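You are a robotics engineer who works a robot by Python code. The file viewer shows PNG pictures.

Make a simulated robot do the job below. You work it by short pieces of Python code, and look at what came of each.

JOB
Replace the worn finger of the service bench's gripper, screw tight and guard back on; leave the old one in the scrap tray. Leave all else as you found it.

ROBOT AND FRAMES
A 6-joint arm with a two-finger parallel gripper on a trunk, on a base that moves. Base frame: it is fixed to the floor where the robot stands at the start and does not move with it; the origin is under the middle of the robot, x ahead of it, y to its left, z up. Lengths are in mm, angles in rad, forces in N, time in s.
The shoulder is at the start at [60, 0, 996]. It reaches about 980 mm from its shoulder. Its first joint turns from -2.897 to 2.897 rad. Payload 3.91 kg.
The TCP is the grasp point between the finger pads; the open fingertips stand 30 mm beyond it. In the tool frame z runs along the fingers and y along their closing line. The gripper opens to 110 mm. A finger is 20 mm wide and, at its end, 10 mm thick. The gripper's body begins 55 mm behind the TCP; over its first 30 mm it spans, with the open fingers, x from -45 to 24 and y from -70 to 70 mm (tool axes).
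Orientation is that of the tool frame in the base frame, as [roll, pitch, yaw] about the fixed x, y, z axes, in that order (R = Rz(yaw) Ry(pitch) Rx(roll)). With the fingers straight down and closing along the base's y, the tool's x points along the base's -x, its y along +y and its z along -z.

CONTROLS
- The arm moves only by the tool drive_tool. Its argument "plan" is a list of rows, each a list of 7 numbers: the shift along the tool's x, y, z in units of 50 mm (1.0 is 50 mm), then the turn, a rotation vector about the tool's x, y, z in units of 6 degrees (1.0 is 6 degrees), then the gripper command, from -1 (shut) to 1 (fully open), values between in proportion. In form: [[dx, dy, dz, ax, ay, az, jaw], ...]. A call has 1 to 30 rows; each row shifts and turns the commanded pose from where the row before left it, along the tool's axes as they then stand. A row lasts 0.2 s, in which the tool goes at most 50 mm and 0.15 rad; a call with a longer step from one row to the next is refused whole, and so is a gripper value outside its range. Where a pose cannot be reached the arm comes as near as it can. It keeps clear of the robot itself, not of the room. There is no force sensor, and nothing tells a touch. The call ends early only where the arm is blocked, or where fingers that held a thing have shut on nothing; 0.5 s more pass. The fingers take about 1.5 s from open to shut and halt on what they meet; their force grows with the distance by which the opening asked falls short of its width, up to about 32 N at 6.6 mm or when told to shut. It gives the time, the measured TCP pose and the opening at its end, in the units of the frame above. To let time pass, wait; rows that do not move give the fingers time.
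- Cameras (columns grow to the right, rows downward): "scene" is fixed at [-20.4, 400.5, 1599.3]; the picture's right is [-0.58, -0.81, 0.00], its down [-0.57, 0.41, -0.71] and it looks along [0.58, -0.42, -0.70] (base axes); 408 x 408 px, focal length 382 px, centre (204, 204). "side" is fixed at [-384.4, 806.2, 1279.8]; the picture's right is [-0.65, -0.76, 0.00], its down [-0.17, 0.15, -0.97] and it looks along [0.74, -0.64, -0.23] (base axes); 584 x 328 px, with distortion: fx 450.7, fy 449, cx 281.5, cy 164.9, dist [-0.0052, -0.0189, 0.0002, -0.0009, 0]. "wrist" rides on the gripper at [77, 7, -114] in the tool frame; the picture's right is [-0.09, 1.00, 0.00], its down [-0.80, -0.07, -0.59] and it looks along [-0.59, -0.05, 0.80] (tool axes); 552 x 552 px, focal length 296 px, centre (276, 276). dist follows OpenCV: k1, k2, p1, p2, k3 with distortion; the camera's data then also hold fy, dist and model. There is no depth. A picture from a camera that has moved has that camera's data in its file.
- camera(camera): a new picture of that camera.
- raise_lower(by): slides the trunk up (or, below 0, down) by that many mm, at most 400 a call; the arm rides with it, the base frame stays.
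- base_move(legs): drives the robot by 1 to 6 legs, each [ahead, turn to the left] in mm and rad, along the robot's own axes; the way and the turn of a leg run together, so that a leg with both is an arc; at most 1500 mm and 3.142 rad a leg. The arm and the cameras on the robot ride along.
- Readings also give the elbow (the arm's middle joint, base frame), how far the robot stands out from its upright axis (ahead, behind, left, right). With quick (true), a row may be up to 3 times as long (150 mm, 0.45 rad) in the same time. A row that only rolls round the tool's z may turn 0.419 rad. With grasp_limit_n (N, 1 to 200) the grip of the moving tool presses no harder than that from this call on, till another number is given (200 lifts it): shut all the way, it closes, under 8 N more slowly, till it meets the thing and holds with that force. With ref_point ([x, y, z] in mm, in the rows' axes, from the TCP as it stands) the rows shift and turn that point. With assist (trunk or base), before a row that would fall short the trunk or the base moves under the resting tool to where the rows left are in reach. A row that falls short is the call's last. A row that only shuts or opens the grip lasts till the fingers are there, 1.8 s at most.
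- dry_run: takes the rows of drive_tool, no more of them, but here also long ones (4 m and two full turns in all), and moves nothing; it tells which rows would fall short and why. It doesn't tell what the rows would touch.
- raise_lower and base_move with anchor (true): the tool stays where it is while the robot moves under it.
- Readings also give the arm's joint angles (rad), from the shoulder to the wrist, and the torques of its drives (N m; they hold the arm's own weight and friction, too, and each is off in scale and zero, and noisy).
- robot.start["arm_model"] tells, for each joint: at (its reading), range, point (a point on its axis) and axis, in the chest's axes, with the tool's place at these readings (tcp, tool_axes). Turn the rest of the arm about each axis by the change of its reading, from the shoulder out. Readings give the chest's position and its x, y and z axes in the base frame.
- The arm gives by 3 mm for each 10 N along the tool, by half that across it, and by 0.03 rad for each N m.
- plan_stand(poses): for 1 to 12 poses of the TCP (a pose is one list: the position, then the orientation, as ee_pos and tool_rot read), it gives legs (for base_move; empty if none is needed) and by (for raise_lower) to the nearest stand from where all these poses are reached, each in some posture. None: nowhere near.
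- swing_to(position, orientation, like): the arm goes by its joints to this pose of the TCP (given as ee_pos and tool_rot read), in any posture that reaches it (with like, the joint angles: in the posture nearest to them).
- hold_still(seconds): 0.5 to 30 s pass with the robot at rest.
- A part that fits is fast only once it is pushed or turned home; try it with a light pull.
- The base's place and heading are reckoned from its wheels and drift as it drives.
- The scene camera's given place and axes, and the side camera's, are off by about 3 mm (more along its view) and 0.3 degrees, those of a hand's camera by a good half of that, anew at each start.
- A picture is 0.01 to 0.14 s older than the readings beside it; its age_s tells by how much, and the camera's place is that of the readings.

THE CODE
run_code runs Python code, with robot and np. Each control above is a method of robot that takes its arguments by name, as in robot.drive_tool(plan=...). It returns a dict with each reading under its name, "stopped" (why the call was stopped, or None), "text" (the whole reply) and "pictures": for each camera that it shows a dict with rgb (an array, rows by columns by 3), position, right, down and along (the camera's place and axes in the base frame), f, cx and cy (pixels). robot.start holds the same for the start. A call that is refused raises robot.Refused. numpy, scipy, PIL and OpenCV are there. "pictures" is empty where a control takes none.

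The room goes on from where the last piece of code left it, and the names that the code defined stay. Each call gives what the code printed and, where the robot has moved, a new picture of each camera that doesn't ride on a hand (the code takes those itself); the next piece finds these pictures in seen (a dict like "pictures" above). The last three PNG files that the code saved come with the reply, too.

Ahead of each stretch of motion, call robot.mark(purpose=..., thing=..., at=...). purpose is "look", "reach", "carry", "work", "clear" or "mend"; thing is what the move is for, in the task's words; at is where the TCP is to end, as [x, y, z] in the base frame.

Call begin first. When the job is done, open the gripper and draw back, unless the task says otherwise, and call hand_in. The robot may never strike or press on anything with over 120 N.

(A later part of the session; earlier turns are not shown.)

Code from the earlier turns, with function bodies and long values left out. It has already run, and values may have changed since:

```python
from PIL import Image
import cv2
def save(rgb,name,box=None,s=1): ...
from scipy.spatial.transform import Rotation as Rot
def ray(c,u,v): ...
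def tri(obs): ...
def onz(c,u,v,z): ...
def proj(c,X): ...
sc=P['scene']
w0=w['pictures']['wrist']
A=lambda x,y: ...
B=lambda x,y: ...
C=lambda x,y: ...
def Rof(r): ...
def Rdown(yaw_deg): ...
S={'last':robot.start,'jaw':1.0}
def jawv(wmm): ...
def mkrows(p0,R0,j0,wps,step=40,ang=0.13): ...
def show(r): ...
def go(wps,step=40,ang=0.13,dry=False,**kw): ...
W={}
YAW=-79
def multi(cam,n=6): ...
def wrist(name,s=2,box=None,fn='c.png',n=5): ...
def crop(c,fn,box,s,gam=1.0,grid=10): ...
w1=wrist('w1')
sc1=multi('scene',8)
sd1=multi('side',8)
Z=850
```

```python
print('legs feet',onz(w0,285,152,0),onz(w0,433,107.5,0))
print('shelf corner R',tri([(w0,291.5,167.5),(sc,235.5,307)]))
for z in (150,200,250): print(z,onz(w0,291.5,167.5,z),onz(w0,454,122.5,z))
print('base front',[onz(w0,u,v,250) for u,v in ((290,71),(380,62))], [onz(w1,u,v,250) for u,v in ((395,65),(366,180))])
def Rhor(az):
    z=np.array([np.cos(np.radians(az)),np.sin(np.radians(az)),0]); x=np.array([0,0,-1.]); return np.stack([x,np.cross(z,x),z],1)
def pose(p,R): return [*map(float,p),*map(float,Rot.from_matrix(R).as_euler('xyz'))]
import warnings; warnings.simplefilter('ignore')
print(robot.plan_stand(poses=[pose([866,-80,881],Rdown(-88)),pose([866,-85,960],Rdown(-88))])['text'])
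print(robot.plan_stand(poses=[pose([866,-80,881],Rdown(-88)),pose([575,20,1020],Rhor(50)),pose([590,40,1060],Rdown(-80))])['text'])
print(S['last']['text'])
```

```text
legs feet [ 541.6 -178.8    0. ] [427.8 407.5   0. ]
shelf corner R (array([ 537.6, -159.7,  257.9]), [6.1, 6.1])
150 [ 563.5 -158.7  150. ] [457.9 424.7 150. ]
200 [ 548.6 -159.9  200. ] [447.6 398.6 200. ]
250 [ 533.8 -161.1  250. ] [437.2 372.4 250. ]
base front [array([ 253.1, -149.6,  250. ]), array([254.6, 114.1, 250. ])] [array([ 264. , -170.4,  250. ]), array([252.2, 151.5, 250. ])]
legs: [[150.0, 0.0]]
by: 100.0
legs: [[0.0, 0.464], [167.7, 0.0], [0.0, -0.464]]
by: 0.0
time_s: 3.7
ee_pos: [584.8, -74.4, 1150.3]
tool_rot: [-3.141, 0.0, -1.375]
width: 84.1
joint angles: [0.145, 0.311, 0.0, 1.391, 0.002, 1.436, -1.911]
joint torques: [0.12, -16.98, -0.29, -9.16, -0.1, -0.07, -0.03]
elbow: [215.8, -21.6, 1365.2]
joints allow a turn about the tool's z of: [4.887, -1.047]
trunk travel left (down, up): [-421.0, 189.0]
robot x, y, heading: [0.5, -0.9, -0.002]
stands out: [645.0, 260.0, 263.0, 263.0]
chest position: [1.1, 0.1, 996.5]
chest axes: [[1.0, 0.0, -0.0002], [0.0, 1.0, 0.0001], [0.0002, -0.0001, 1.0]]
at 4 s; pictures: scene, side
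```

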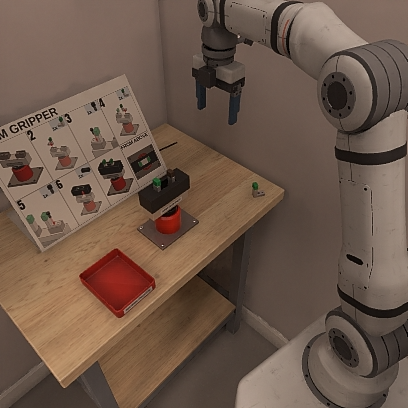

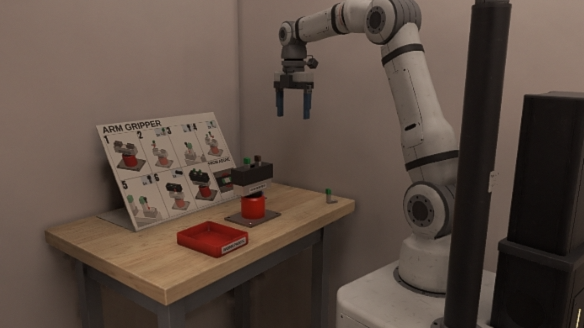

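```python
from scipy.optimize import least_squares
AM=robot.start['arm_model']; 
def fk(q,chest):
    T=np.eye(4); pts=[]
    for i in range(7):
        a=np.array(AM['axis'][i]);p=np.array(AM['point'][i]); pts.append(T[:3,:3]@p+T[:3,3]+chest)
        Ri=Rot.from_rotvec(a*(q[i]-AM['at'][i])).as_matrix(); Ti=np.eye(4);Ti[:3,:3]=Ri;Ti[:3,3]=p-Ri@p; T=T@Ti
    return T[:3,:3]@np.array(AM['tcp'])+T[:3,3]+chest, T[:3,:3]@np.array(AM['tool_axes']).T, pts
idx=[0,1,3,4,5,6]
def ik(p,R,chest,q0):
    def f(x):
        q=np.zeros(7);q[idx]=x; a,b,_=fk(q,chest); return np.r_[a-p,200*Rot.from_matrix(b.T@R).as_rotvec()]
    lo=np.array(AM['range'])[idx,0];hi=np.array(AM['range'])[idx,1]
    s=least_squares(f,np.clip(np.array(q0)[idx],lo+1e-3,hi-1e-3),bounds=(lo,hi)); q=np.zeros(7);q[idx]=s.x; return q,np.linalg.norm(s.fun)
q0=S['last']['joint angles']
print(fk(q0,np.array(S['last']['chest position']))[0])
for ch in ([81,0,996.5],[81,0,896.5]):
  ch=np.array(ch)
  for n,p,R in [('key',[866,-80,881],Rdown(-88)),('keyup',[850,-85,930],Rdown(-88)),('h30',[567,27,1020],Rhor(30)),('h50',[575,20,1020],Rhor(50)),('h70',[580,15,1020],Rhor(70)),('h100',[595,13,1020],Rhor(100)),
     ('top',[590,40,1070],Rdown(-80)),('spare',[531,-175,910],Rdown(-108)),('tray',[490,265,925],Rdown(-80)),('holder',[708,-34,905],Rdown(-80))]:
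    q,e=ik(np.array(p,float),R,ch,q0); print(n,np.degrees(q).round(0),round(e,1),'wrist',fk(q,ch)[2][5].round(0),'elbow',fk(q,ch)[2][3].round(0))
```

```text
[ 586.54463042  -76.10693056 1149.982329  ]
key [  6.  60.   0.  48.  -0.  72. -98.] 0.0 wrist [ 866.  -80. 1086.] elbow [ 504.  -40. 1163.]
keyup [  7.  54.   0.  51.  -0.  74. -99.] 0.0 wrist [ 850.  -85. 1135.] elbow [ 486.  -41. 1198.]
h30 [  19.   17.    0.  147.  125.   80. -167.] 25.1 wrist [ 416.  -95. 1024.] elbow [ 285.  -50. 1369.]
h50 [  24.   21.    0.  140.  105.   85. -162.] 0.0 wrist [ 443. -137. 1020.] elbow [ 301.  -73. 1358.]
h70 [  26.   27.    0.  127.   85.   92. -154.] 0.0 wrist [ 510. -178. 1020.] elbow [ 334.  -93. 1337.]
h100 [  21.   37.    0.  106.   64.  108. -147.] 0.0 wrist [ 631. -189. 1020.] elbow [ 395.  -98. 1293.]
top [ -5.   8.   0. 105.  -0.  67. -95.] 0.0 wrist [ 590.   40. 1275.] elbow [ 237.    9. 1387.]
spare [ 24.  17.   0. 121.  -0.  41. -96.] 0.0 wrist [ 531. -175. 1115.] elbow [ 282.  -63. 1368.]
tray [-37.  17.   0. 119.  -0.  44. -63.] 0.0 wrist [ 490.  265. 1130.] elbow [ 263.   92. 1368.]
holder [   3.   34.    0.   94.   -0.   52. -103.] 0.0 wrist [ 708.  -34. 1110.] elbow [ 394.  -15. 1308.]
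key [  6.  57.   0.  37.  -0.  85. -98.] 0.0 wrist [ 866.  -80. 1086.] elbow [ 496.  -39. 1080.]
keyup [  7.  53.   0.  38.  -0.  89. -99.] 0.0 wrist [ 850.  -85. 1135.] elbow [ 482.  -41. 1105.]
h30 [  17.   -3.    0.  147.  126.   66. -151.] 4.0 wrist [ 393.  -78. 1023.] elbow [ 155.   -4. 1298.]
h50 [  24.    6.    0.  137.  103.   81. -144.] 0.0 wrist [ 443. -137. 1020.] elbow [ 211.  -32. 1291.]
h70 [  26.   15.    0.  124.   86.   94. -139.] 0.0 wrist [ 510. -178. 1020.] elbow [ 265.  -60. 1274.]
h100 [  21.   28.    0.  103.   68.  113. -135.] 0.0 wrist [ 631. -189. 1020.] elbow [ 346.  -79. 1233.]
top [ -5.   6.   0.  92.  -0.  82. -95.] 0.0 wrist [ 590.   40. 1275.] elbow [ 220.    7. 1291.]
spare [ 24.   9.   0. 115.  -0.  57. -96.] 0.0 wrist [ 531. -175. 1115.] elbow [ 230.  -40. 1286.]
tray [-37.   9.   0. 112.  -0.  59. -63.] 0.0 wrist [ 490.  265. 1130.] elbow [ 221.   61. 1286.]
holder [   3.   27.    0.   88.   -0.   65. -103.] 0.0 wrist [ 708.  -34. 1110.] elbow [ 358.  -13. 1234.]
at 4 s; pictures: none, as the robot has not moved
```

```python
robot.mark(purpose='reach',thing='guard',at=[576,82,1000])
r=robot.base_move(legs=[[80,0]],anchor=True); S['last']=r; print(r['text'])
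w2=wrist('w2')
```

```text
time_s: 6.0
ee_pos: [582.4, -77.0, 1149.8]
tool_rot: [-3.141, 0.0, -1.377]
width: 84.1
joint angles: [0.173, 0.106, 0.0, 1.66, 0.002, 1.372, -1.937]
joint torques: [-0.34, -12.55, -0.18, -9.56, -0.12, 0.04, -0.04]
elbow: [218.3, -10.9, 1389.2]
trunk travel left (down, up): [-421.0, 189.0]
robot x, y, heading: [80.4, 1.0, 0.001]
stands out: [564.0, 260.0, 263.0, 263.0]
chest position: [77.0, 1.3, 997.1]
chest axes: [[1.0, -0.0004, -0.0003], [0.0004, 1.0, 0.0], [0.0003, 0.0, 1.0]]
at 6 s; pictures: scene, side, c.png
```

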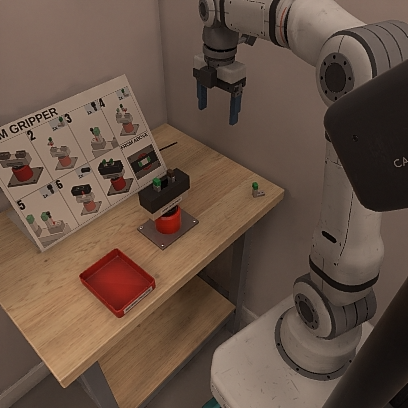

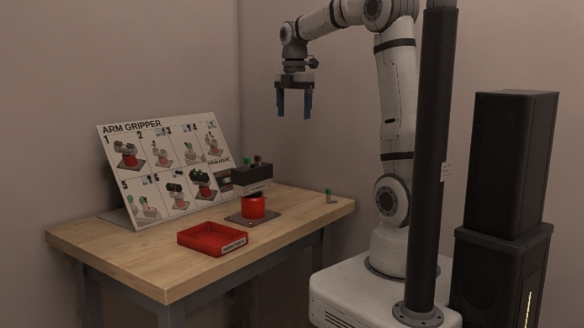

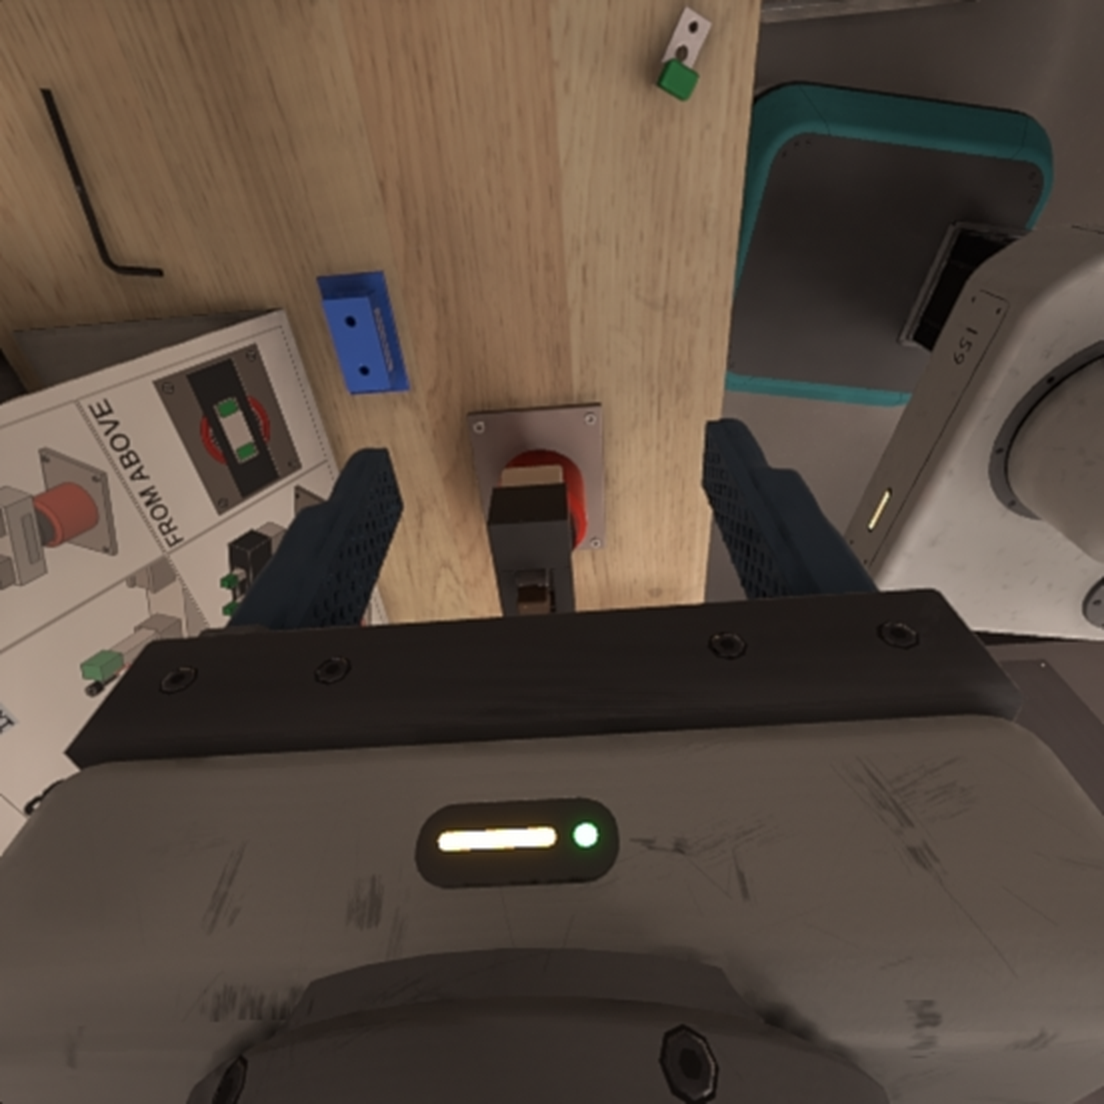

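```python
crop(sc1,'a.png',(130,160,205,255),12,0.6,5)
crop(sd1,'b.png',(220,150,285,232),14,0.6,5)
crop(w0,'c.png',(430,230,490,310),12,0.7,5)
w0['tcp']=np.array(robot.start['ee_pos']); w0['R']=Rof(robot.start); W['w0']=w0
for n in ('w0','w1','w2'):
    c=W[n]; print(c['R'].T@(c['position']-c['tcp']), c['R'].T@c['right'], c['R'].T@c['along'])
```

```text
[  77.28176577    7.87855659 -113.58202774] [-8.84894825e-02  9.96048082e-01  2.98178527e-04] [-0.59176449 -0.05287452  0.80432364]
[  78.69430094    7.69087907 -113.30457793] [-0.08838514  0.99613963  0.00240963] [-0.59202593 -0.05445021  0.80413241]
[  76.64530069    6.1085965  -114.40364037] [-0.08839377  0.99612585  0.00300964] [-0.59241523 -0.05495182  0.80383271]
at 6 s; pictures: a.png, b.png, c.png
```

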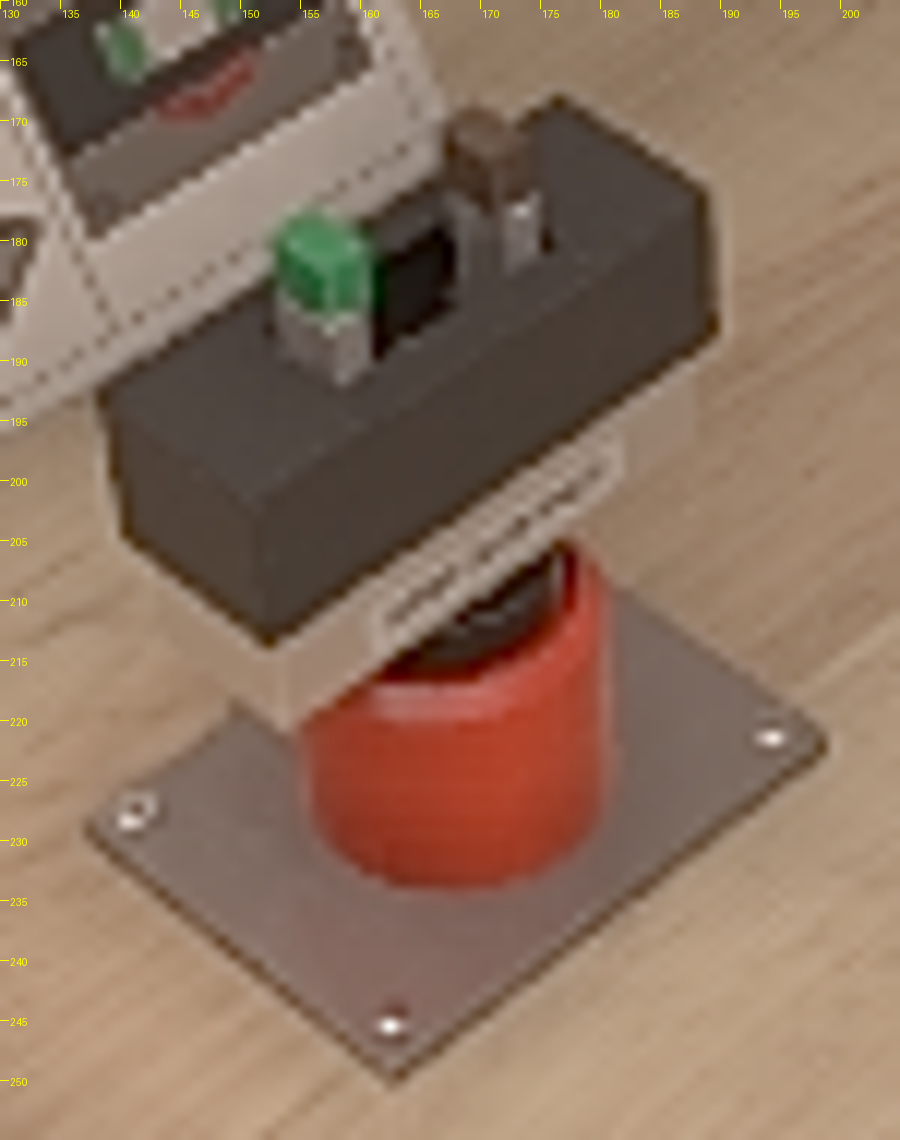

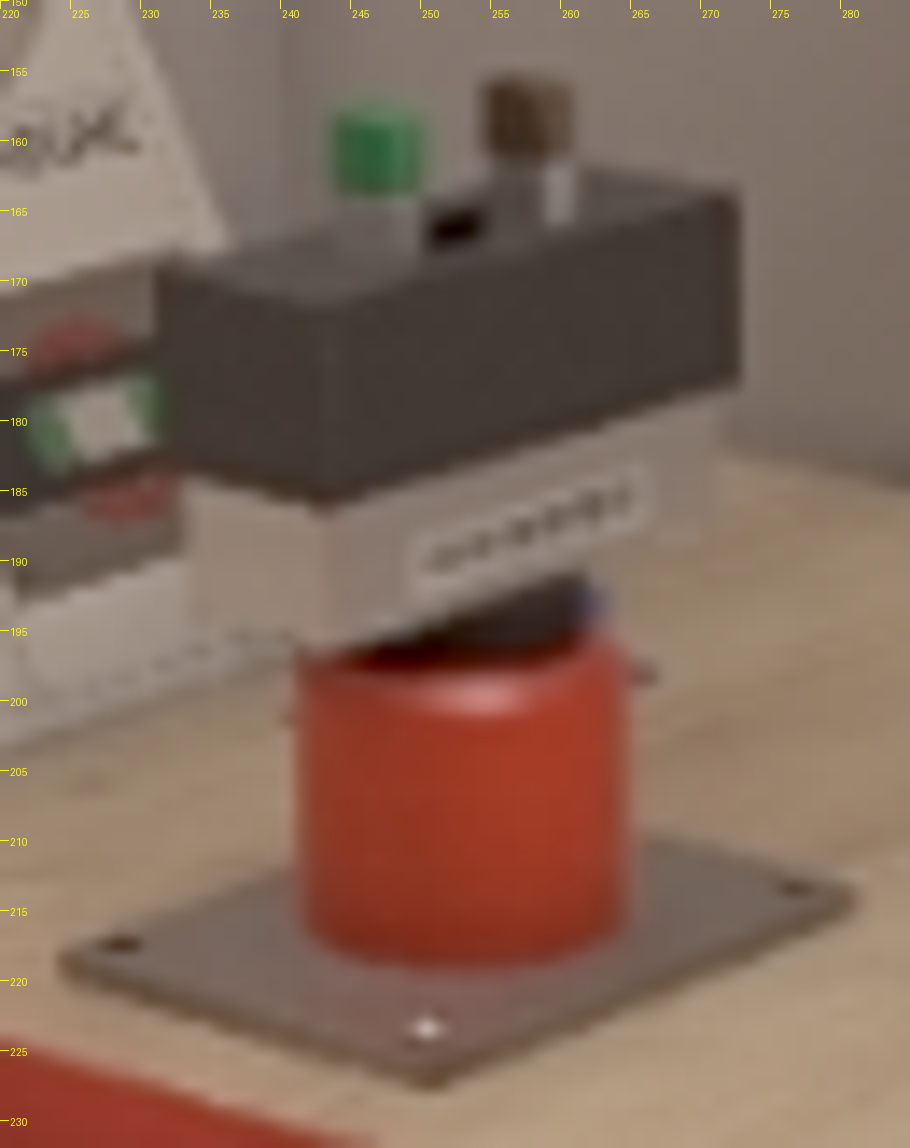

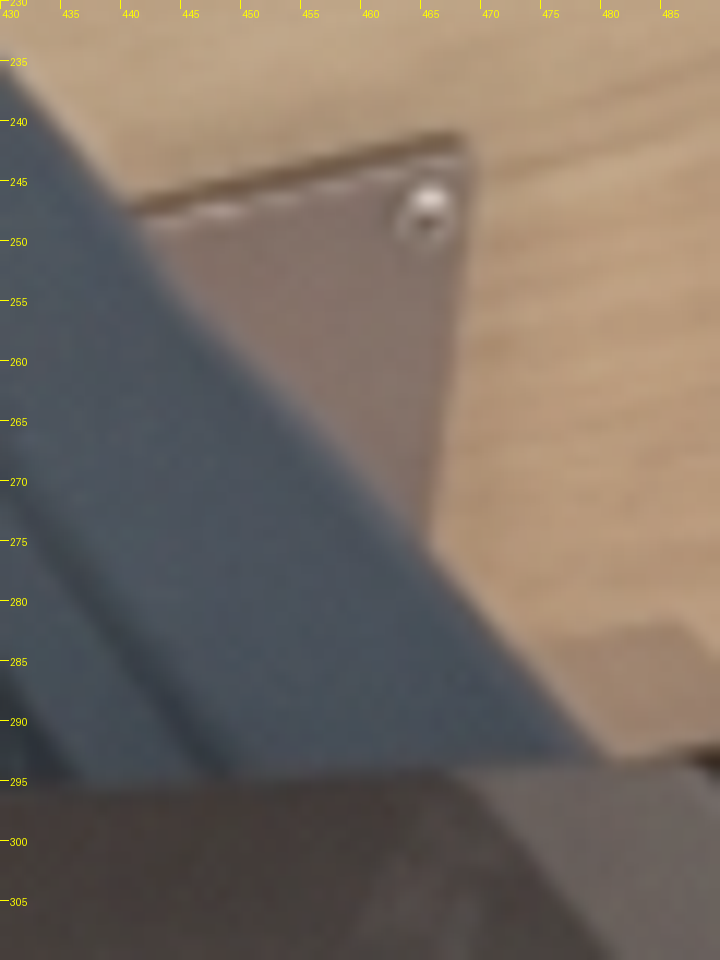

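```python
W['sc']=sc1; W['sd']=sd1
OBS={}
def ob(name,**k):
    OBS.setdefault(name,{}).update(k)
ob('sNL',sc=(162.5,245.0),sd=(250.5,223.3),w0=(465.5,248.3),w1=(298.9,271.2))
ob('sNR',sc=(194.2,221.0),sd=(276.8,213.2),w1=(296.4,209.2))
ob('sFL',sc=(141.3,227.3),sd=(228.6,217.1))
ob('gNR',sc=(189.2,175.7),sd=(273,163.3),w1=(285.2,259))
ob('gFR',sc=(176.4,167.6),w1=(245.4,261.6))
ob('gNL',sc=(151.4,201.6),sd=(243.2,171.8))
ob('gFL',sc=(138,192.5),sd=(231,168.5))
ob('gNRb',sc=(189.9,187.5),sd=(273,177.5),w1=(284.3,241.2))
ob('gNLb',sc=(152.4,214.2),sd=(243.2,186.6))
ob('fh1',sc=(262.2,192.1),w0=(284.3,260.2),w1=(348.8,12.3))
ob('fh2',w0=(290.7,261.4),w1=(342.8,25.7))
ob('keyL',sc=(177.2,142.4),w1=(23.8,43))
ob('bc',sc=(284.4,190.2),sd=(354.8,200.5),w0=(248,249))
def gray(c): return cv2.cvtColor(np.asarray(c['rgb']).astype(np.float32),cv2.COLOR_RGB2GRAY)
def track(a,b,pts):
    p=np.array(pts,np.float32)-.5
    q,st,_=cv2.calcOpticalFlowPyrLK(gray(a).astype(np.uint8),gray(b).astype(np.uint8),p,None,winSize=(13,13),maxLevel=1); return q+.5
for n,o in OBS.items():
    if 'w1' in o: o['w2']=tuple(track(w1,w2,[o['w1']])[0])
pts=[(23.8,43),(55.5,133.3),(176.6,159.9),(348.8,12.3),(240.5,213),(296.4,209.2),(298.9,271.2)]
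for p,q in zip(pts,track(w1,w2,pts)): print(onz(w2,*q,855)-onz(w1,*p,855))
print('cam diff',w2['position']-w1['position'],'tcp diff',w2['tcp']-w1['tcp'])
def cmat(c): 
    M=np.stack([c['right'],c['down'],c['along']],1); U,_,Vt=np.linalg.svd(M); return U@Vt
def adj(c,d,dv=None):
    c=dict(c); M=cmat(c); p=np.array(c['position'])+M@d[:3]; M=M@Rot.from_rotvec(d[3:6]).as_matrix()
    if dv is not None: p=p+dv[:3]; M=Rot.from_rotvec(dv[3:]).as_matrix()@M
    c['position']=p; c['right'],c['down'],c['along']=M.T; return c
def BA(verbose=True):
    names=[n for n in OBS if len(OBS[n])>1]; views=sorted({v for n in names for v in OBS[n] if v not in('sc','sd')})
    X0=np.array([tri([(W[v],*uv) for v,uv in OBS[n].items()])[0] for n in names])
    nv=len(views)
    def cams(x):
        C={'sc':adj(W['sc'],x[0:6]),'sd':adj(W['sd'],x[6:12])}
        for i,v in enumerate(views): C[v]=adj(W[v],x[12:18],x[18+6*i:24+6*i])
        return C
    sig=np.r_[3,3,6,[.005]*3,3,3,6,[.005]*3,1.7,1.7,3,[.003]*3,np.tile([.4,.4,.4,.001,.001,.001],nv)]
    def f(x):
        C=cams(x);X=x[len(sig):].reshape(-1,3); r=[x[:len(sig)]/sig]
        for n,Xi in zip(names,X):
            for v,uv in OBS[n].items(): r.append((proj(C[v],Xi)-uv)/0.35)
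        return np.concatenate(r)
    s=least_squares(f,np.r_[np.zeros(len(sig)),X0.ravel()],x_scale=np.r_[sig,np.ones(X0.size)],loss='soft_l1')
    X=dict(zip(names,s.x[len(sig):].reshape(-1,3)));C=cams(s.x)
    if verbose:
        print('wrist off',s.x[12:15].round(2),np.degrees(s.x[15:18]).round(2))
        for n in names: print(n,X[n].round(1),{v:round(float(np.linalg.norm(proj(C[v],X[n])-uv)),1) for v,uv in OBS[n].items()})
    return X,C,s.x
X,CC,xx=BA()
```

```text
[1.2 0.7 0. ]
[1.2 1.2 0. ]
[1.2 1.1 0. ]
[0.6 1.1 0. ]
[0.9 1.7 0. ]
[0.5 1.6 0. ]
[1.1 1.8 0. ]
cam diff [-1.4 -0.3  0.6] tcp diff [-2.4 -2.6 -0.5]
wrist off [ 0.38  0.29 -0.79] [-0.04  0.09  0.01]
sNL [523.8 131.7 859.1] {'sc': 0.3, 'sd': 0.2, 'w0': 0.1, 'w1': 0.2, 'w2': 0.2}
sNR [544.   22.5 857.8] {'sc': 0.1, 'sd': 0.1, 'w1': 0.1, 'w2': 0.1}
sFL [606.  145.4 858. ] {'sc': 0.1, 'sd': 0.1}
gNR [564.2  19.3 999. ] {'sc': 0.2, 'sd': 0.2, 'w1': 0.2, 'w2': 0.1}
gFR [606.5  27.2 998.8] {'sc': 0.6, 'w1': 0.0, 'w2': 0.2}
gNL [541.6 138.  998.3] {'sc': 0.2, 'sd': 0.2}
gFL [ 581.7  149.  1001.7] {'sc': 0.1, 'sd': 0.1}
gNRb [564.2  19.6 959.9] {'sc': 0.3, 'sd': 0.6, 'w1': 0.1, 'w2': 0.1}
gNLb [541.3 139.6 958.6] {'sc': 0.0, 'sd': 0.1}
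fh1 [ 522.4 -197.4  857.1] {'sc': 0.1, 'w0': 0.1, 'w1': 0.1, 'w2': 0.1}
fh2 [ 526.  -186.3  857.3] {'w0': 0.2, 'w1': 0.1, 'w2': 0.0}
keyL [ 868.2 -135.2  853.9] {'sc': 0.1, 'w1': 0.1, 'w2': 0.1}
bc [ 498.7 -263.6  846.5] {'sc': 0.0, 'sd': 0.1, 'w0': 0.1}
at 6 s; pictures: none, as the robot has not moved
```

```python
YAW=-79.3
eu=np.array([np.cos(np.radians(YAW)),np.sin(np.radians(YAW)),0]); ev=np.array([-eu[1],eu[0],0])
G=np.array([573.7,83.4,999])
go([(G+eu*45+[0,0,55],Rdown(YAW),jawv(75))]);
w3=wrist('w3')
print(w3['R'].T@(w3['position']-w3['tcp']))
```

```text
t 7.3 pos [583.4, 38.6, 1053.0] rot [179.91  -0.29 -79.41] w 75.0 stop None 
  q [-0.089, 0.15, 0.0, 1.876, -0.007, 1.117, -1.663] tq [0.03, -12.65, -0.17, -9.07, -0.02, -0.06, -0.07] chest [76.6, 1.1, 997.1]
[  76.66249316    7.79197116 -112.90583389]
at 7 s; pictures: scene, side, c.png
```

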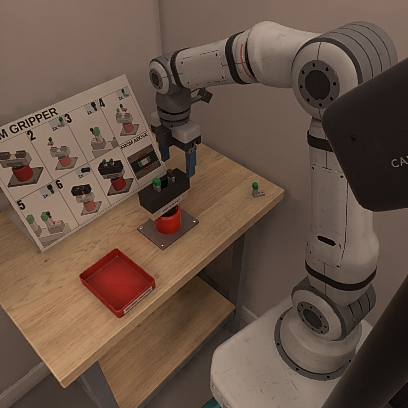

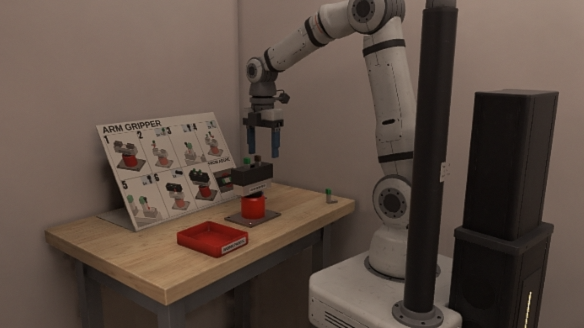

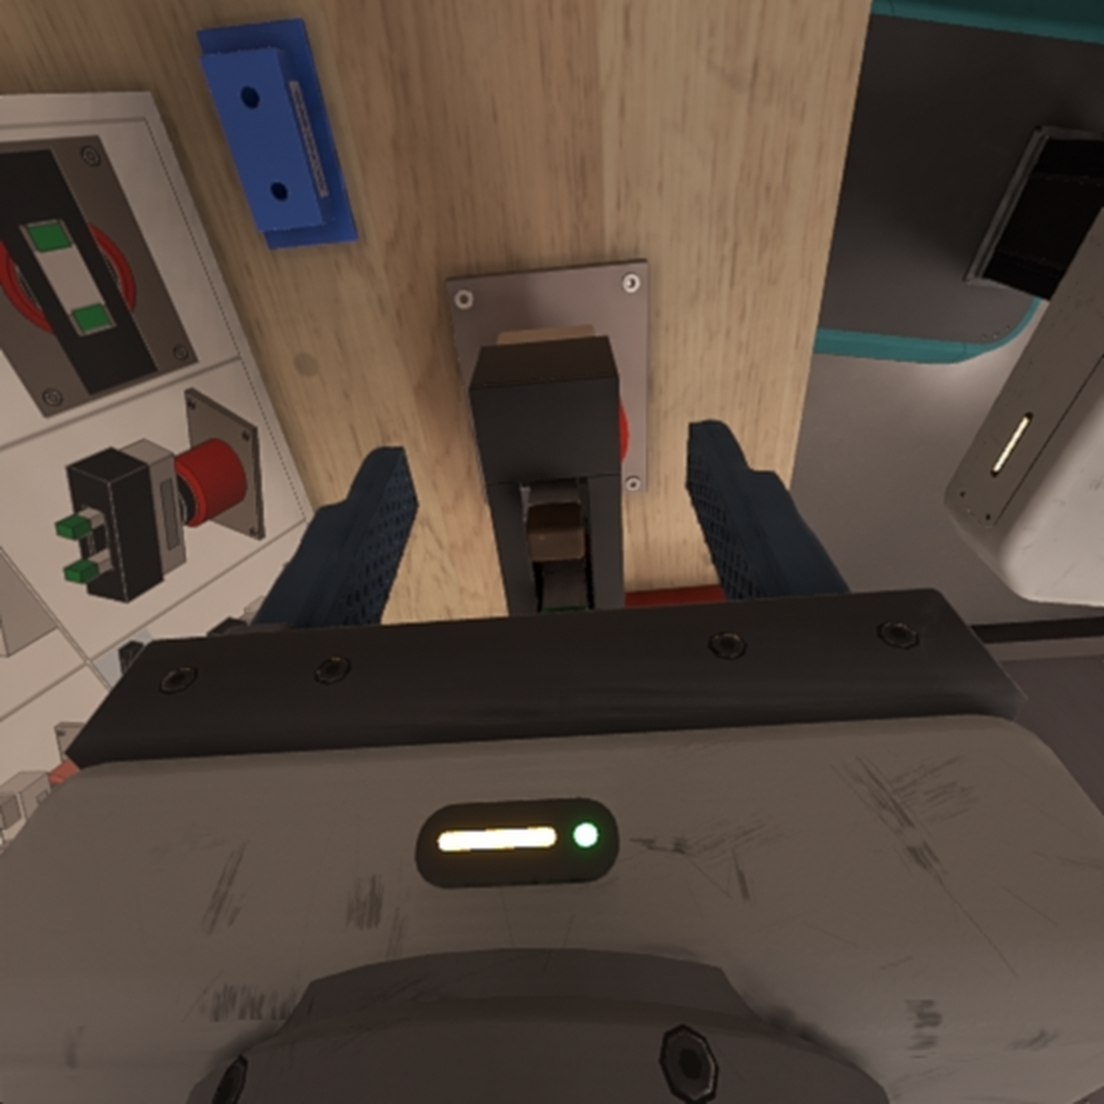

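```python
crop(w3,'a.png',(215,120,335,260),8,0.55,10)
crop(w3,'b.png',(90,0,190,130),8,0.6,10)
crop(w3,'c.png',(170,200,380,320),6,0.5,10)
print(proj(w3,np.array([X[k] for k in ('gNR','gFR','gNRb','sNR','sNL')])).round(1))
```

```text
[[311.1 187. ]
 [236.9 193.3]
 [305.5 167.5]
 [317.2 141.6]
 [317.8 242.1]]
at 7 s; pictures: a.png, b.png, c.png
```

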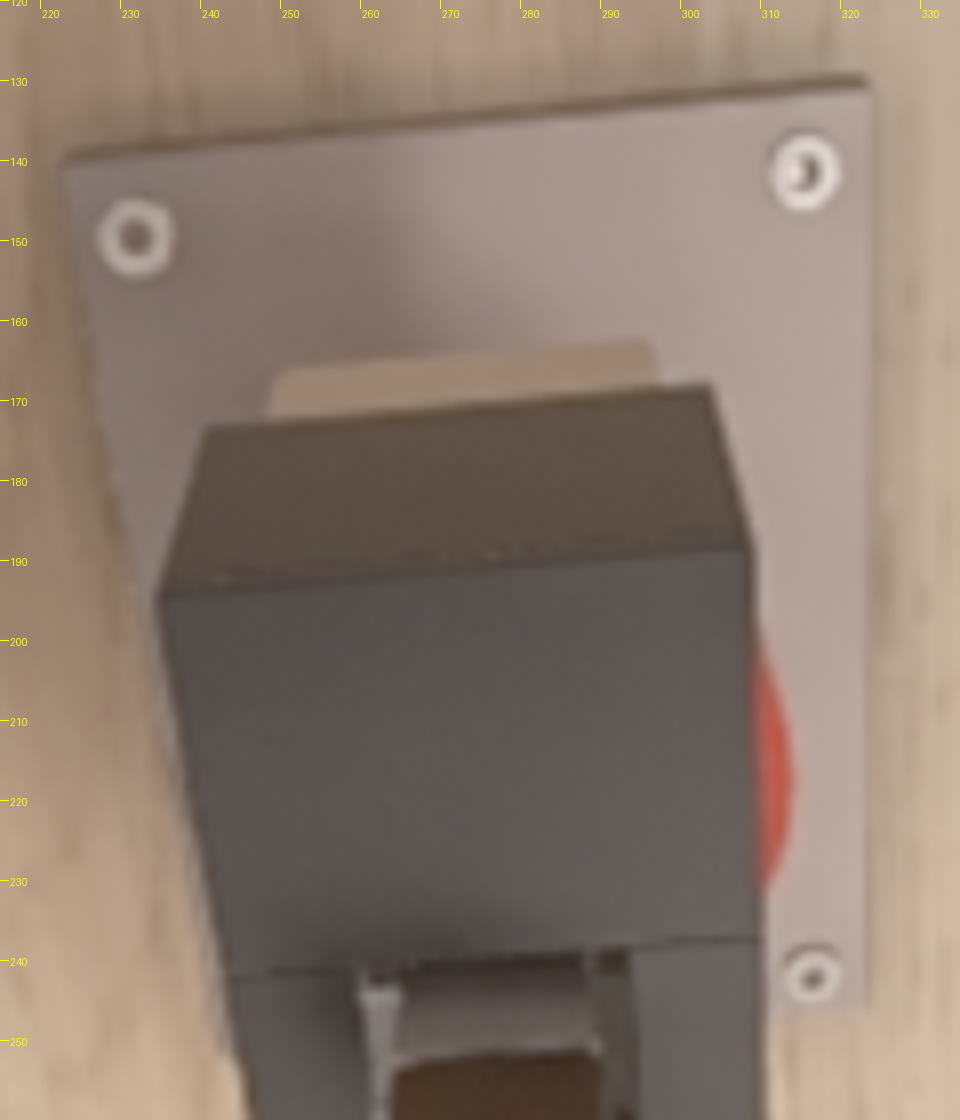

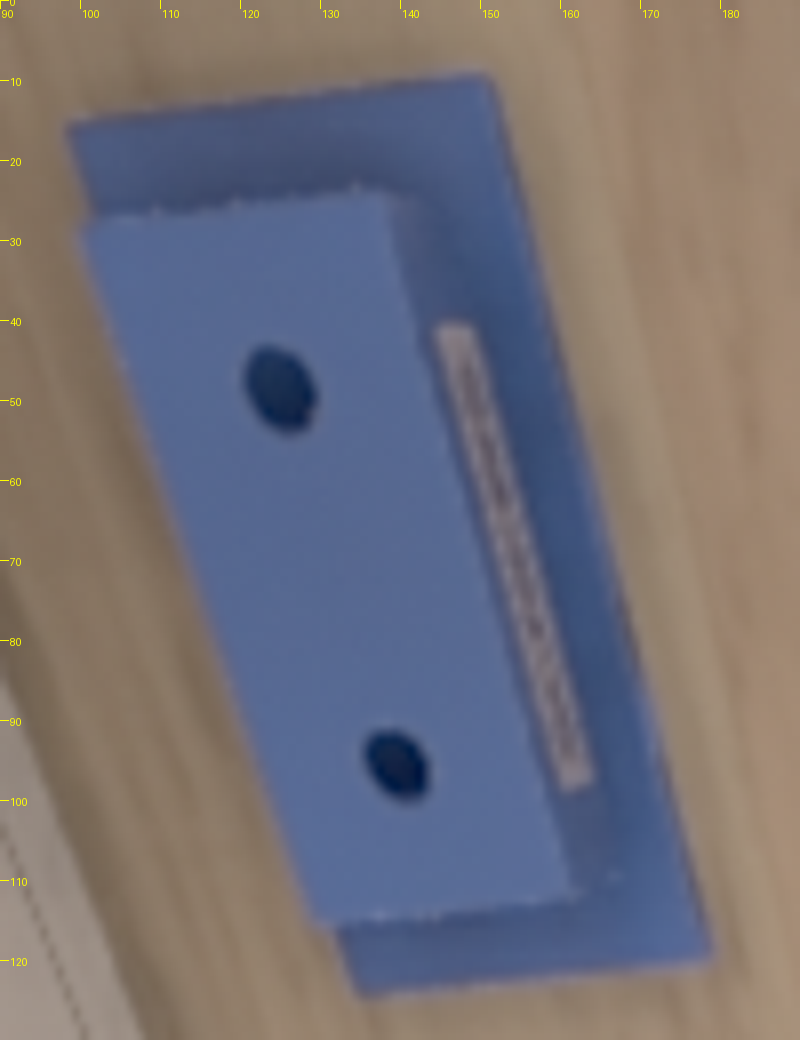

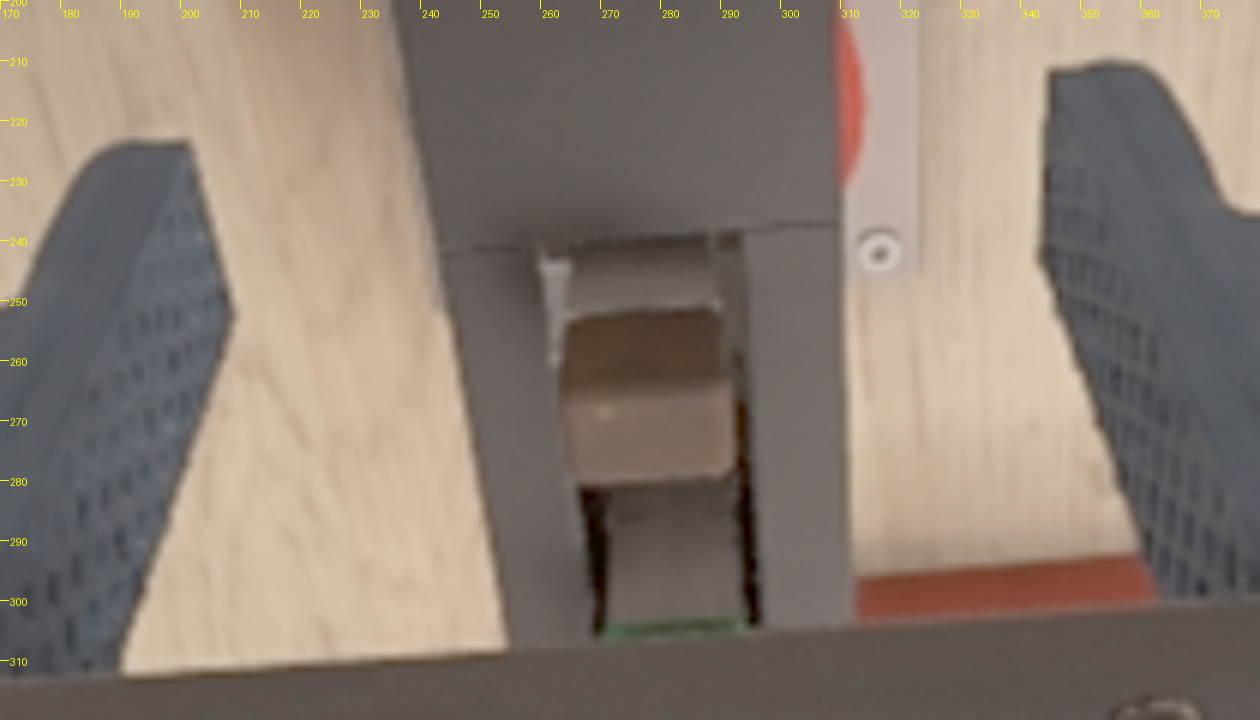

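```python
ob('sNR',w3=(315.7,141.5));ob('sNL',w3=(316.5,242.0));ob('sFR',w3=(232,149.6),w1=(240.6,213))
ob('gNR',w3=(309.3,188.2));ob('gFR',w3=(234.5,194.7));ob('gNRb',w3=(304,167.8));ob('gFRb',w3=(240.7,173.4),w1=(247.7,243.3))
ob('h1',w3=(125,48.6),w1=(176.6,159.9));ob('h2',w3=(139.6,95.6),w1=(183.3,184.4))
ob('b1',w3=(98,15.5),w1=(159.5,137));ob('b2',w3=(151.3,8.8),w1=(192.8,134.3));ob('b3',w3=(179.3,120.3),w1=(206.3,194.8))
for n in ('sFR','h1','h2','b1','b2','b3'): OBS[n]['w2']=tuple(track(w1,w2,[OBS[n]['w1']])[0])
X,CC,xx=BA()
Mt=np.mean([W[n]['R'].T@cmat(W[n]) for n in ('w0','w1','w2','w3')],0)
TC=dict(position=np.array([77.2,7.2,-113.7]),right=Mt[:,0],down=Mt[:,1],along=Mt[:,2],f=296.2,cx=276.,cy=276.)
for uv in [(201.8,223.2),(209.2,252.5),(344.5,211.3),(342.7,243)]: print(onz(TC,*uv,30),onz(adj(TC,xx[12:18]),*uv,30))
for uv in [(234.5,194.7),(255,308),(309.3,188.2),(312.5,304),(260,240.8),(294,238)]: print(onz(CC['w3'],*uv,999))
```

```text
wrist off [ 0.7  -0.04 -1.65] [-0.14  0.05  0.01]
sNL [523.9 131.7 860. ] {'sc': 0.3, 'sd': 0.2, 'w0': 0.1, 'w1': 0.2, 'w2': 0.2, 'w3': 0.1}
sNR [544.2  22.4 858.7] {'sc': 0.0, 'sd': 0.1, 'w1': 0.1, 'w2': 0.2, 'w3': 0.2}
sFL [605.8 145.4 858.9] {'sc': 0.1, 'sd': 0.1}
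gNR [564.1  19.5 999.6] {'sc': 0.1, 'sd': 0.3, 'w1': 0.3, 'w2': 0.1, 'w3': 0.2}
gFR [606.9  27.7 998.9] {'sc': 0.4, 'w1': 0.3, 'w2': 0.5, 'w3': 0.3}
gNL [541.4 138.  999. ] {'sc': 0.2, 'sd': 0.2}
gFL [ 581.4  149.  1002.5] {'sc': 0.0, 'sd': 0.1}
gNRb [564.2  19.4 960.8] {'sc': 0.2, 'sd': 0.6, 'w1': 0.2, 'w2': 0.2, 'w3': 0.1}
gNLb [541.2 139.6 959.4] {'sc': 0.0, 'sd': 0.1}
fh1 [ 522.5 -197.3  858. ] {'sc': 0.0, 'w0': 0.1, 'w1': 0.1, 'w2': 0.1}
fh2 [ 526.1 -186.2  858.3] {'w0': 0.2, 'w1': 0.1, 'w2': 0.0}
keyL [ 868.2 -135.3  854.6] {'sc': 0.1, 'w1': 0.1, 'w2': 0.1}
bc [ 498.9 -263.5  847.2] {'sc': 0.1, 'sd': 0.1, 'w0': 0.1}
sFR [625.1  37.5 858.6] {'w3': 0.1, 'w1': 0.1, 'w2': 0.2}
gFRb [607.1  27.5 960.2] {'w3': 0.0, 'w1': 0.1}
h1 [708.5 -33.4 871.8] {'w3': 0.1, 'w1': 0.1, 'w2': 0.2}
h2 [702.3  -2.  872.2] {'w3': 0.0, 'w1': 0.1, 'w2': 0.1}
b1 [735.6 -52.8 847.4] {'w3': 0.1, 'w1': 0.3, 'w2': 0.2}
b2 [691.5 -61.  848.7] {'w3': 0.0, 'w1': 0.0, 'w2': 0.1}
b3 [675.7  17.3 852.8] {'w3': 0.0, 'w1': 0.2, 'w2': 0.2}
[  9.7 -38.8  30. ] [  9.6 -38.3  30. ]
[ -8.7 -38.9  30. ] [ -9.  -38.5  30. ]
[ 9.9 36.7 30. ] [ 9.8 37.9 30. ]
[-9.1 36.6 30. ] [-9.4 37.8 30. ]
[607.   27.8 999. ]
[590.2 116.3 999. ]
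[563.9  19.7 999. ]
[547. 108. 999.]
[590.1  57.2 999. ]
[568.4  53.1 999. ]
at 7 s; pictures: none, as the robot has not moved
```

```python
def toolpose(c):
    TCa=adj(TC,xx[12:18]); R=cmat(c)@cmat(TCa).T; return c['position']-R@TCa['position'],R
def eul(R): return np.degrees(Rot.from_matrix(R).as_euler('xyz')).round(2)
S['p'],S['R']=toolpose(CC['w3']); print(S['p'],eul(S['R']))
def go(wps,step=40,ang=0.13,dry=False,**kw):
    rows=mkrows(S['p'],S['R'],S['jaw'],wps,step,ang)
    if dry:
        r=robot.dry_run(plan=rows); print(len(rows),r['text']); return r
    r=robot.drive_tool(plan=rows,**kw); S['last']=r; S['jaw']=rows[-1][6]
    for wp in wps:
        S['p']=np.array(wp[0],float)
        if wp[1] is not None: S['R']=wp[1]
    show(r); print('  cmd',S['p'].round(2),'read-cmd',(r['ee_pos']-S['p']).round(1),np.degrees(Rot.from_matrix(Rof(r)@S['R'].T).as_rotvec()).round(2)); return r
YAW=-79.2
eu=np.array([np.cos(np.radians(YAW)),np.sin(np.radians(YAW)),0]); ev=np.array([-eu[1],eu[0],0]); ez=np.array([0,0,1.])
GG=np.array([574.0,83.7,998])
go([(GG+ez*28+eu*5,Rdown(YAW),jawv(65)),(GG,None,None,20),(GG,None,-1)],step=30);
w4=wrist('w4')
```

```text
[ 582.51093637   38.88681602 1052.02270274] [179.86  -0.28 -79.43]
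t 9.5 pos [574.1, 85.0, 1001.3] rot [-1.7968e+02  6.0000e-02 -7.8950e+01] w 44.3 stop None 
  q [-0.188, 0.194, 0.0, 1.97, 0.002, 0.972, -1.574] tq [-1.07, -13.5, -0.18, -7.53, 0.35, 0.37, -0.03] chest [77.0, 1.2, 997.1]
  cmd [574.   83.7 998. ] read-cmd [0.1 1.3 3.3] [ 0.12 -0.3   0.25]
at 10 s; pictures: scene, side, c.png
```

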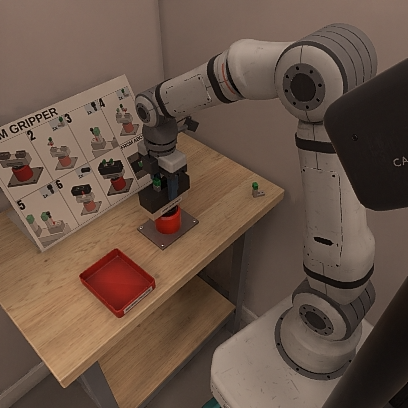

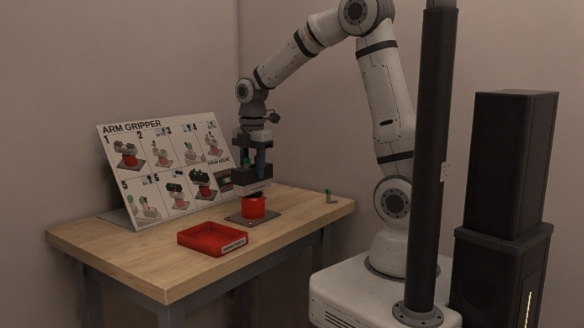

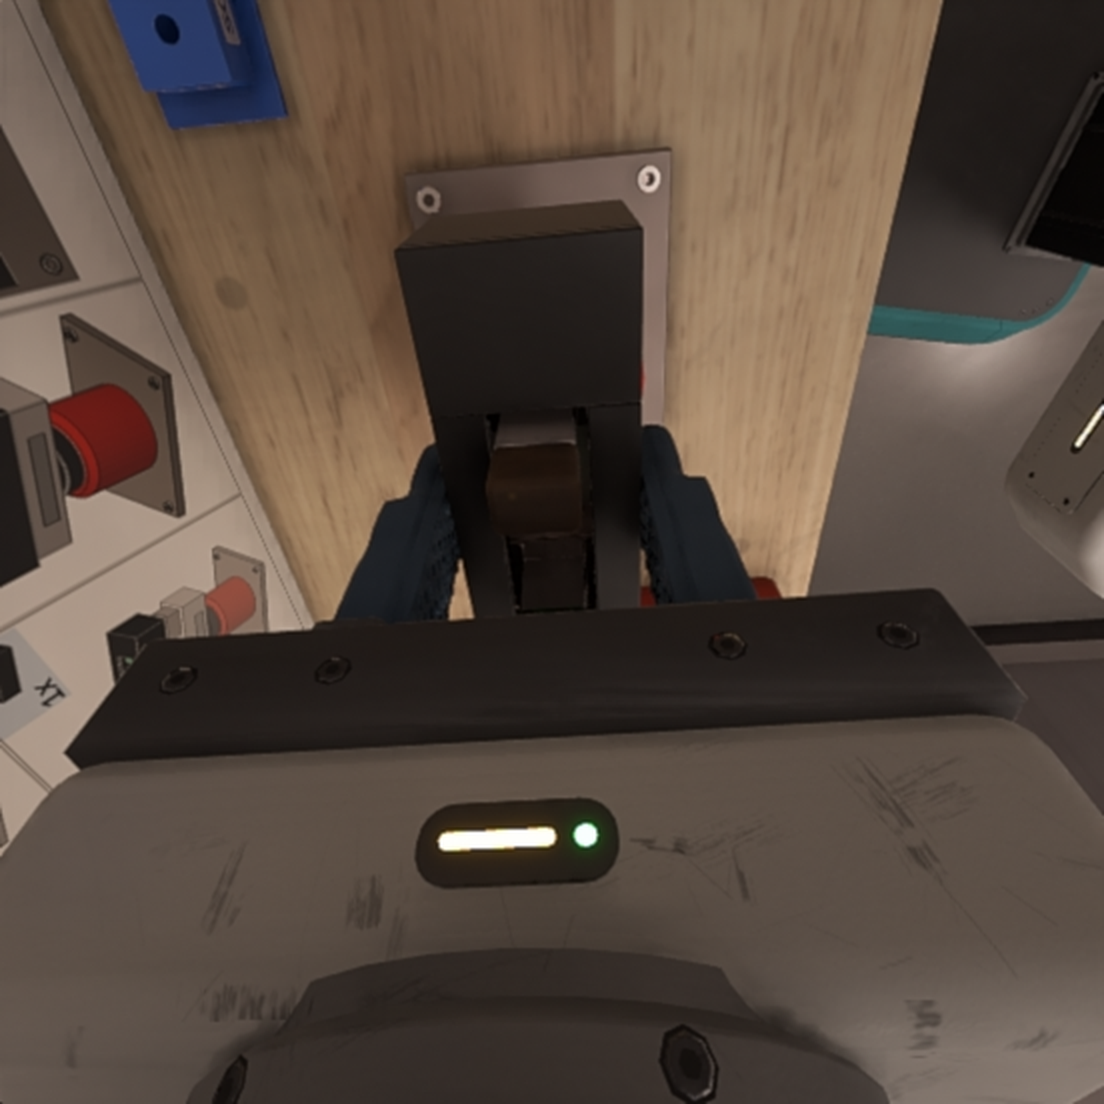

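```python
robot.mark(purpose='work',thing='guard',at=list(GG+ez*22))
go([(GG+ez*22,None,None,4)]);
w5=wrist('w5')
```

```text
t 11.2 pos [573.8, 83.4, 1023.2] rot [-1.7968e+02  6.0000e-02 -7.8950e+01] w 44.3 stop None 
  q [-0.188, 0.169, 0.0, 1.936, 0.002, 1.03, -1.574] tq [-0.19, -13.22, -0.18, -9.11, -0.14, 0.09, -0.04] chest [76.9, 1.4, 997.1]
  cmd [ 574.    83.7 1020. ] read-cmd [-0.2 -0.3  3.2] [ 0.12 -0.3   0.25]
at 11 s; pictures: scene, side, c.png
```

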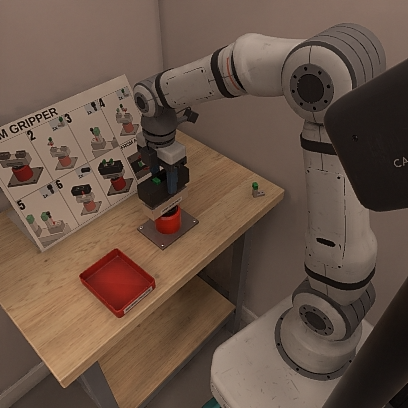

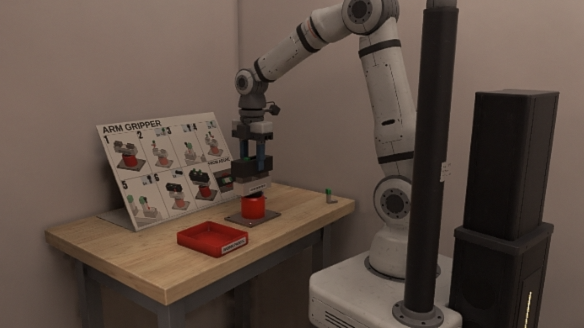

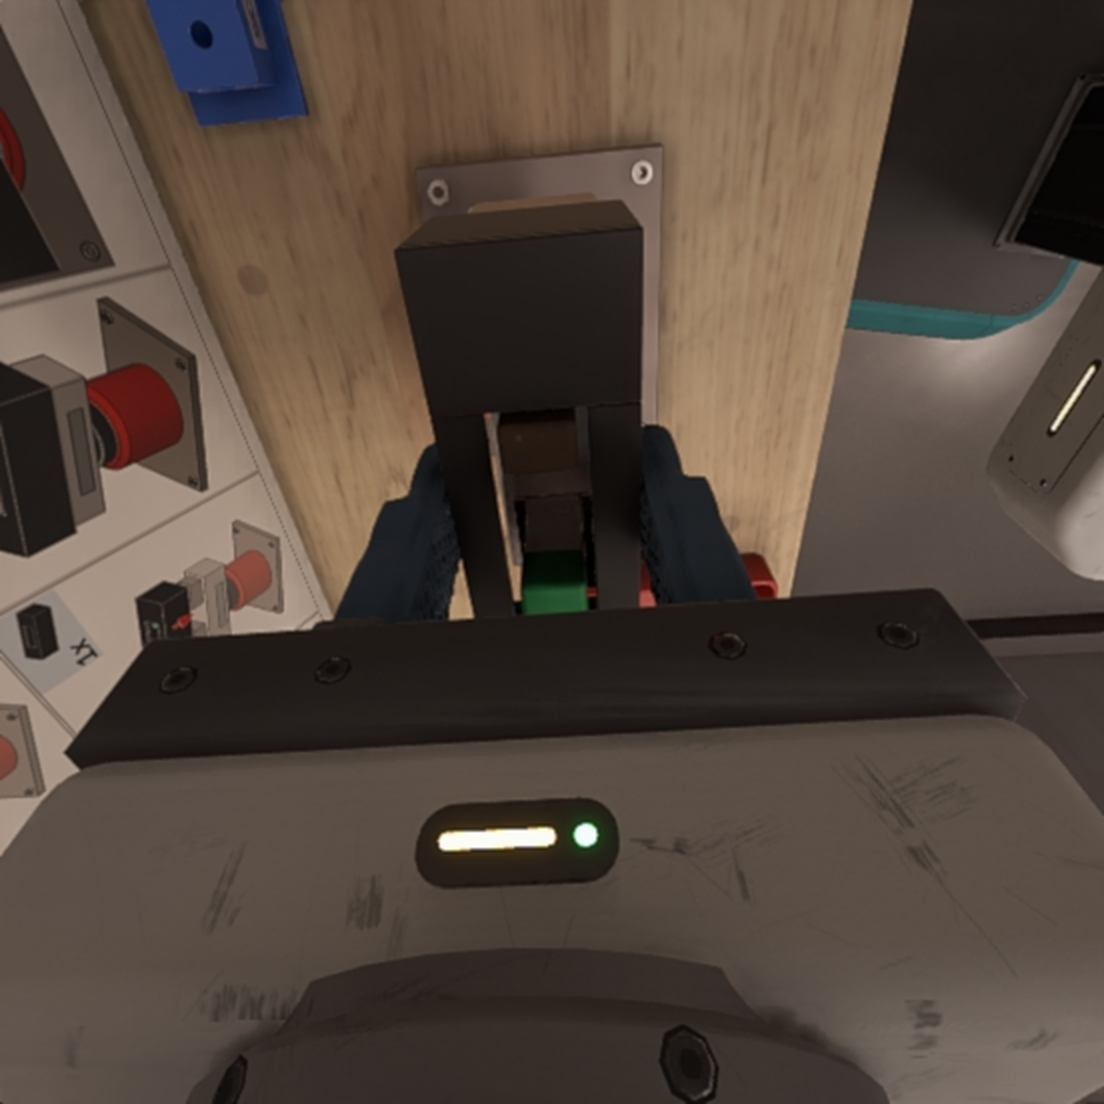

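```python
GP=np.array([618,-100,889.])
robot.mark(purpose='carry',thing='guard',at=list(GP))
go([(GG+ez*72,None,None,20),(GG+ez*80+eu*25,None),(GG+ez*75+eu*100+ev*4,None),(GP+ez*140-eu*25,None),(GP+ez*80,None),(GP+ez*18,None,None,25)],step=35);
w6=wrist('w6')
```

```text
t 14.6 pos [619.3, -97.8, 908.7] rot [-1.7968e+02  6.0000e-02 -7.8950e+01] w 44.3 stop None 
  q [0.204, 0.422, 0.0, 1.922, 0.005, 0.794, -1.97] tq [-0.12, -18.15, -0.22, -7.43, -0.13, -0.06, -0.03] chest [76.7, 1.3, 997.1]
  cmd [ 618. -100.  907.] read-cmd [1.3 2.2 1.7] [ 0.12 -0.3   0.25]
at 15 s; pictures: scene, side, c.png
```

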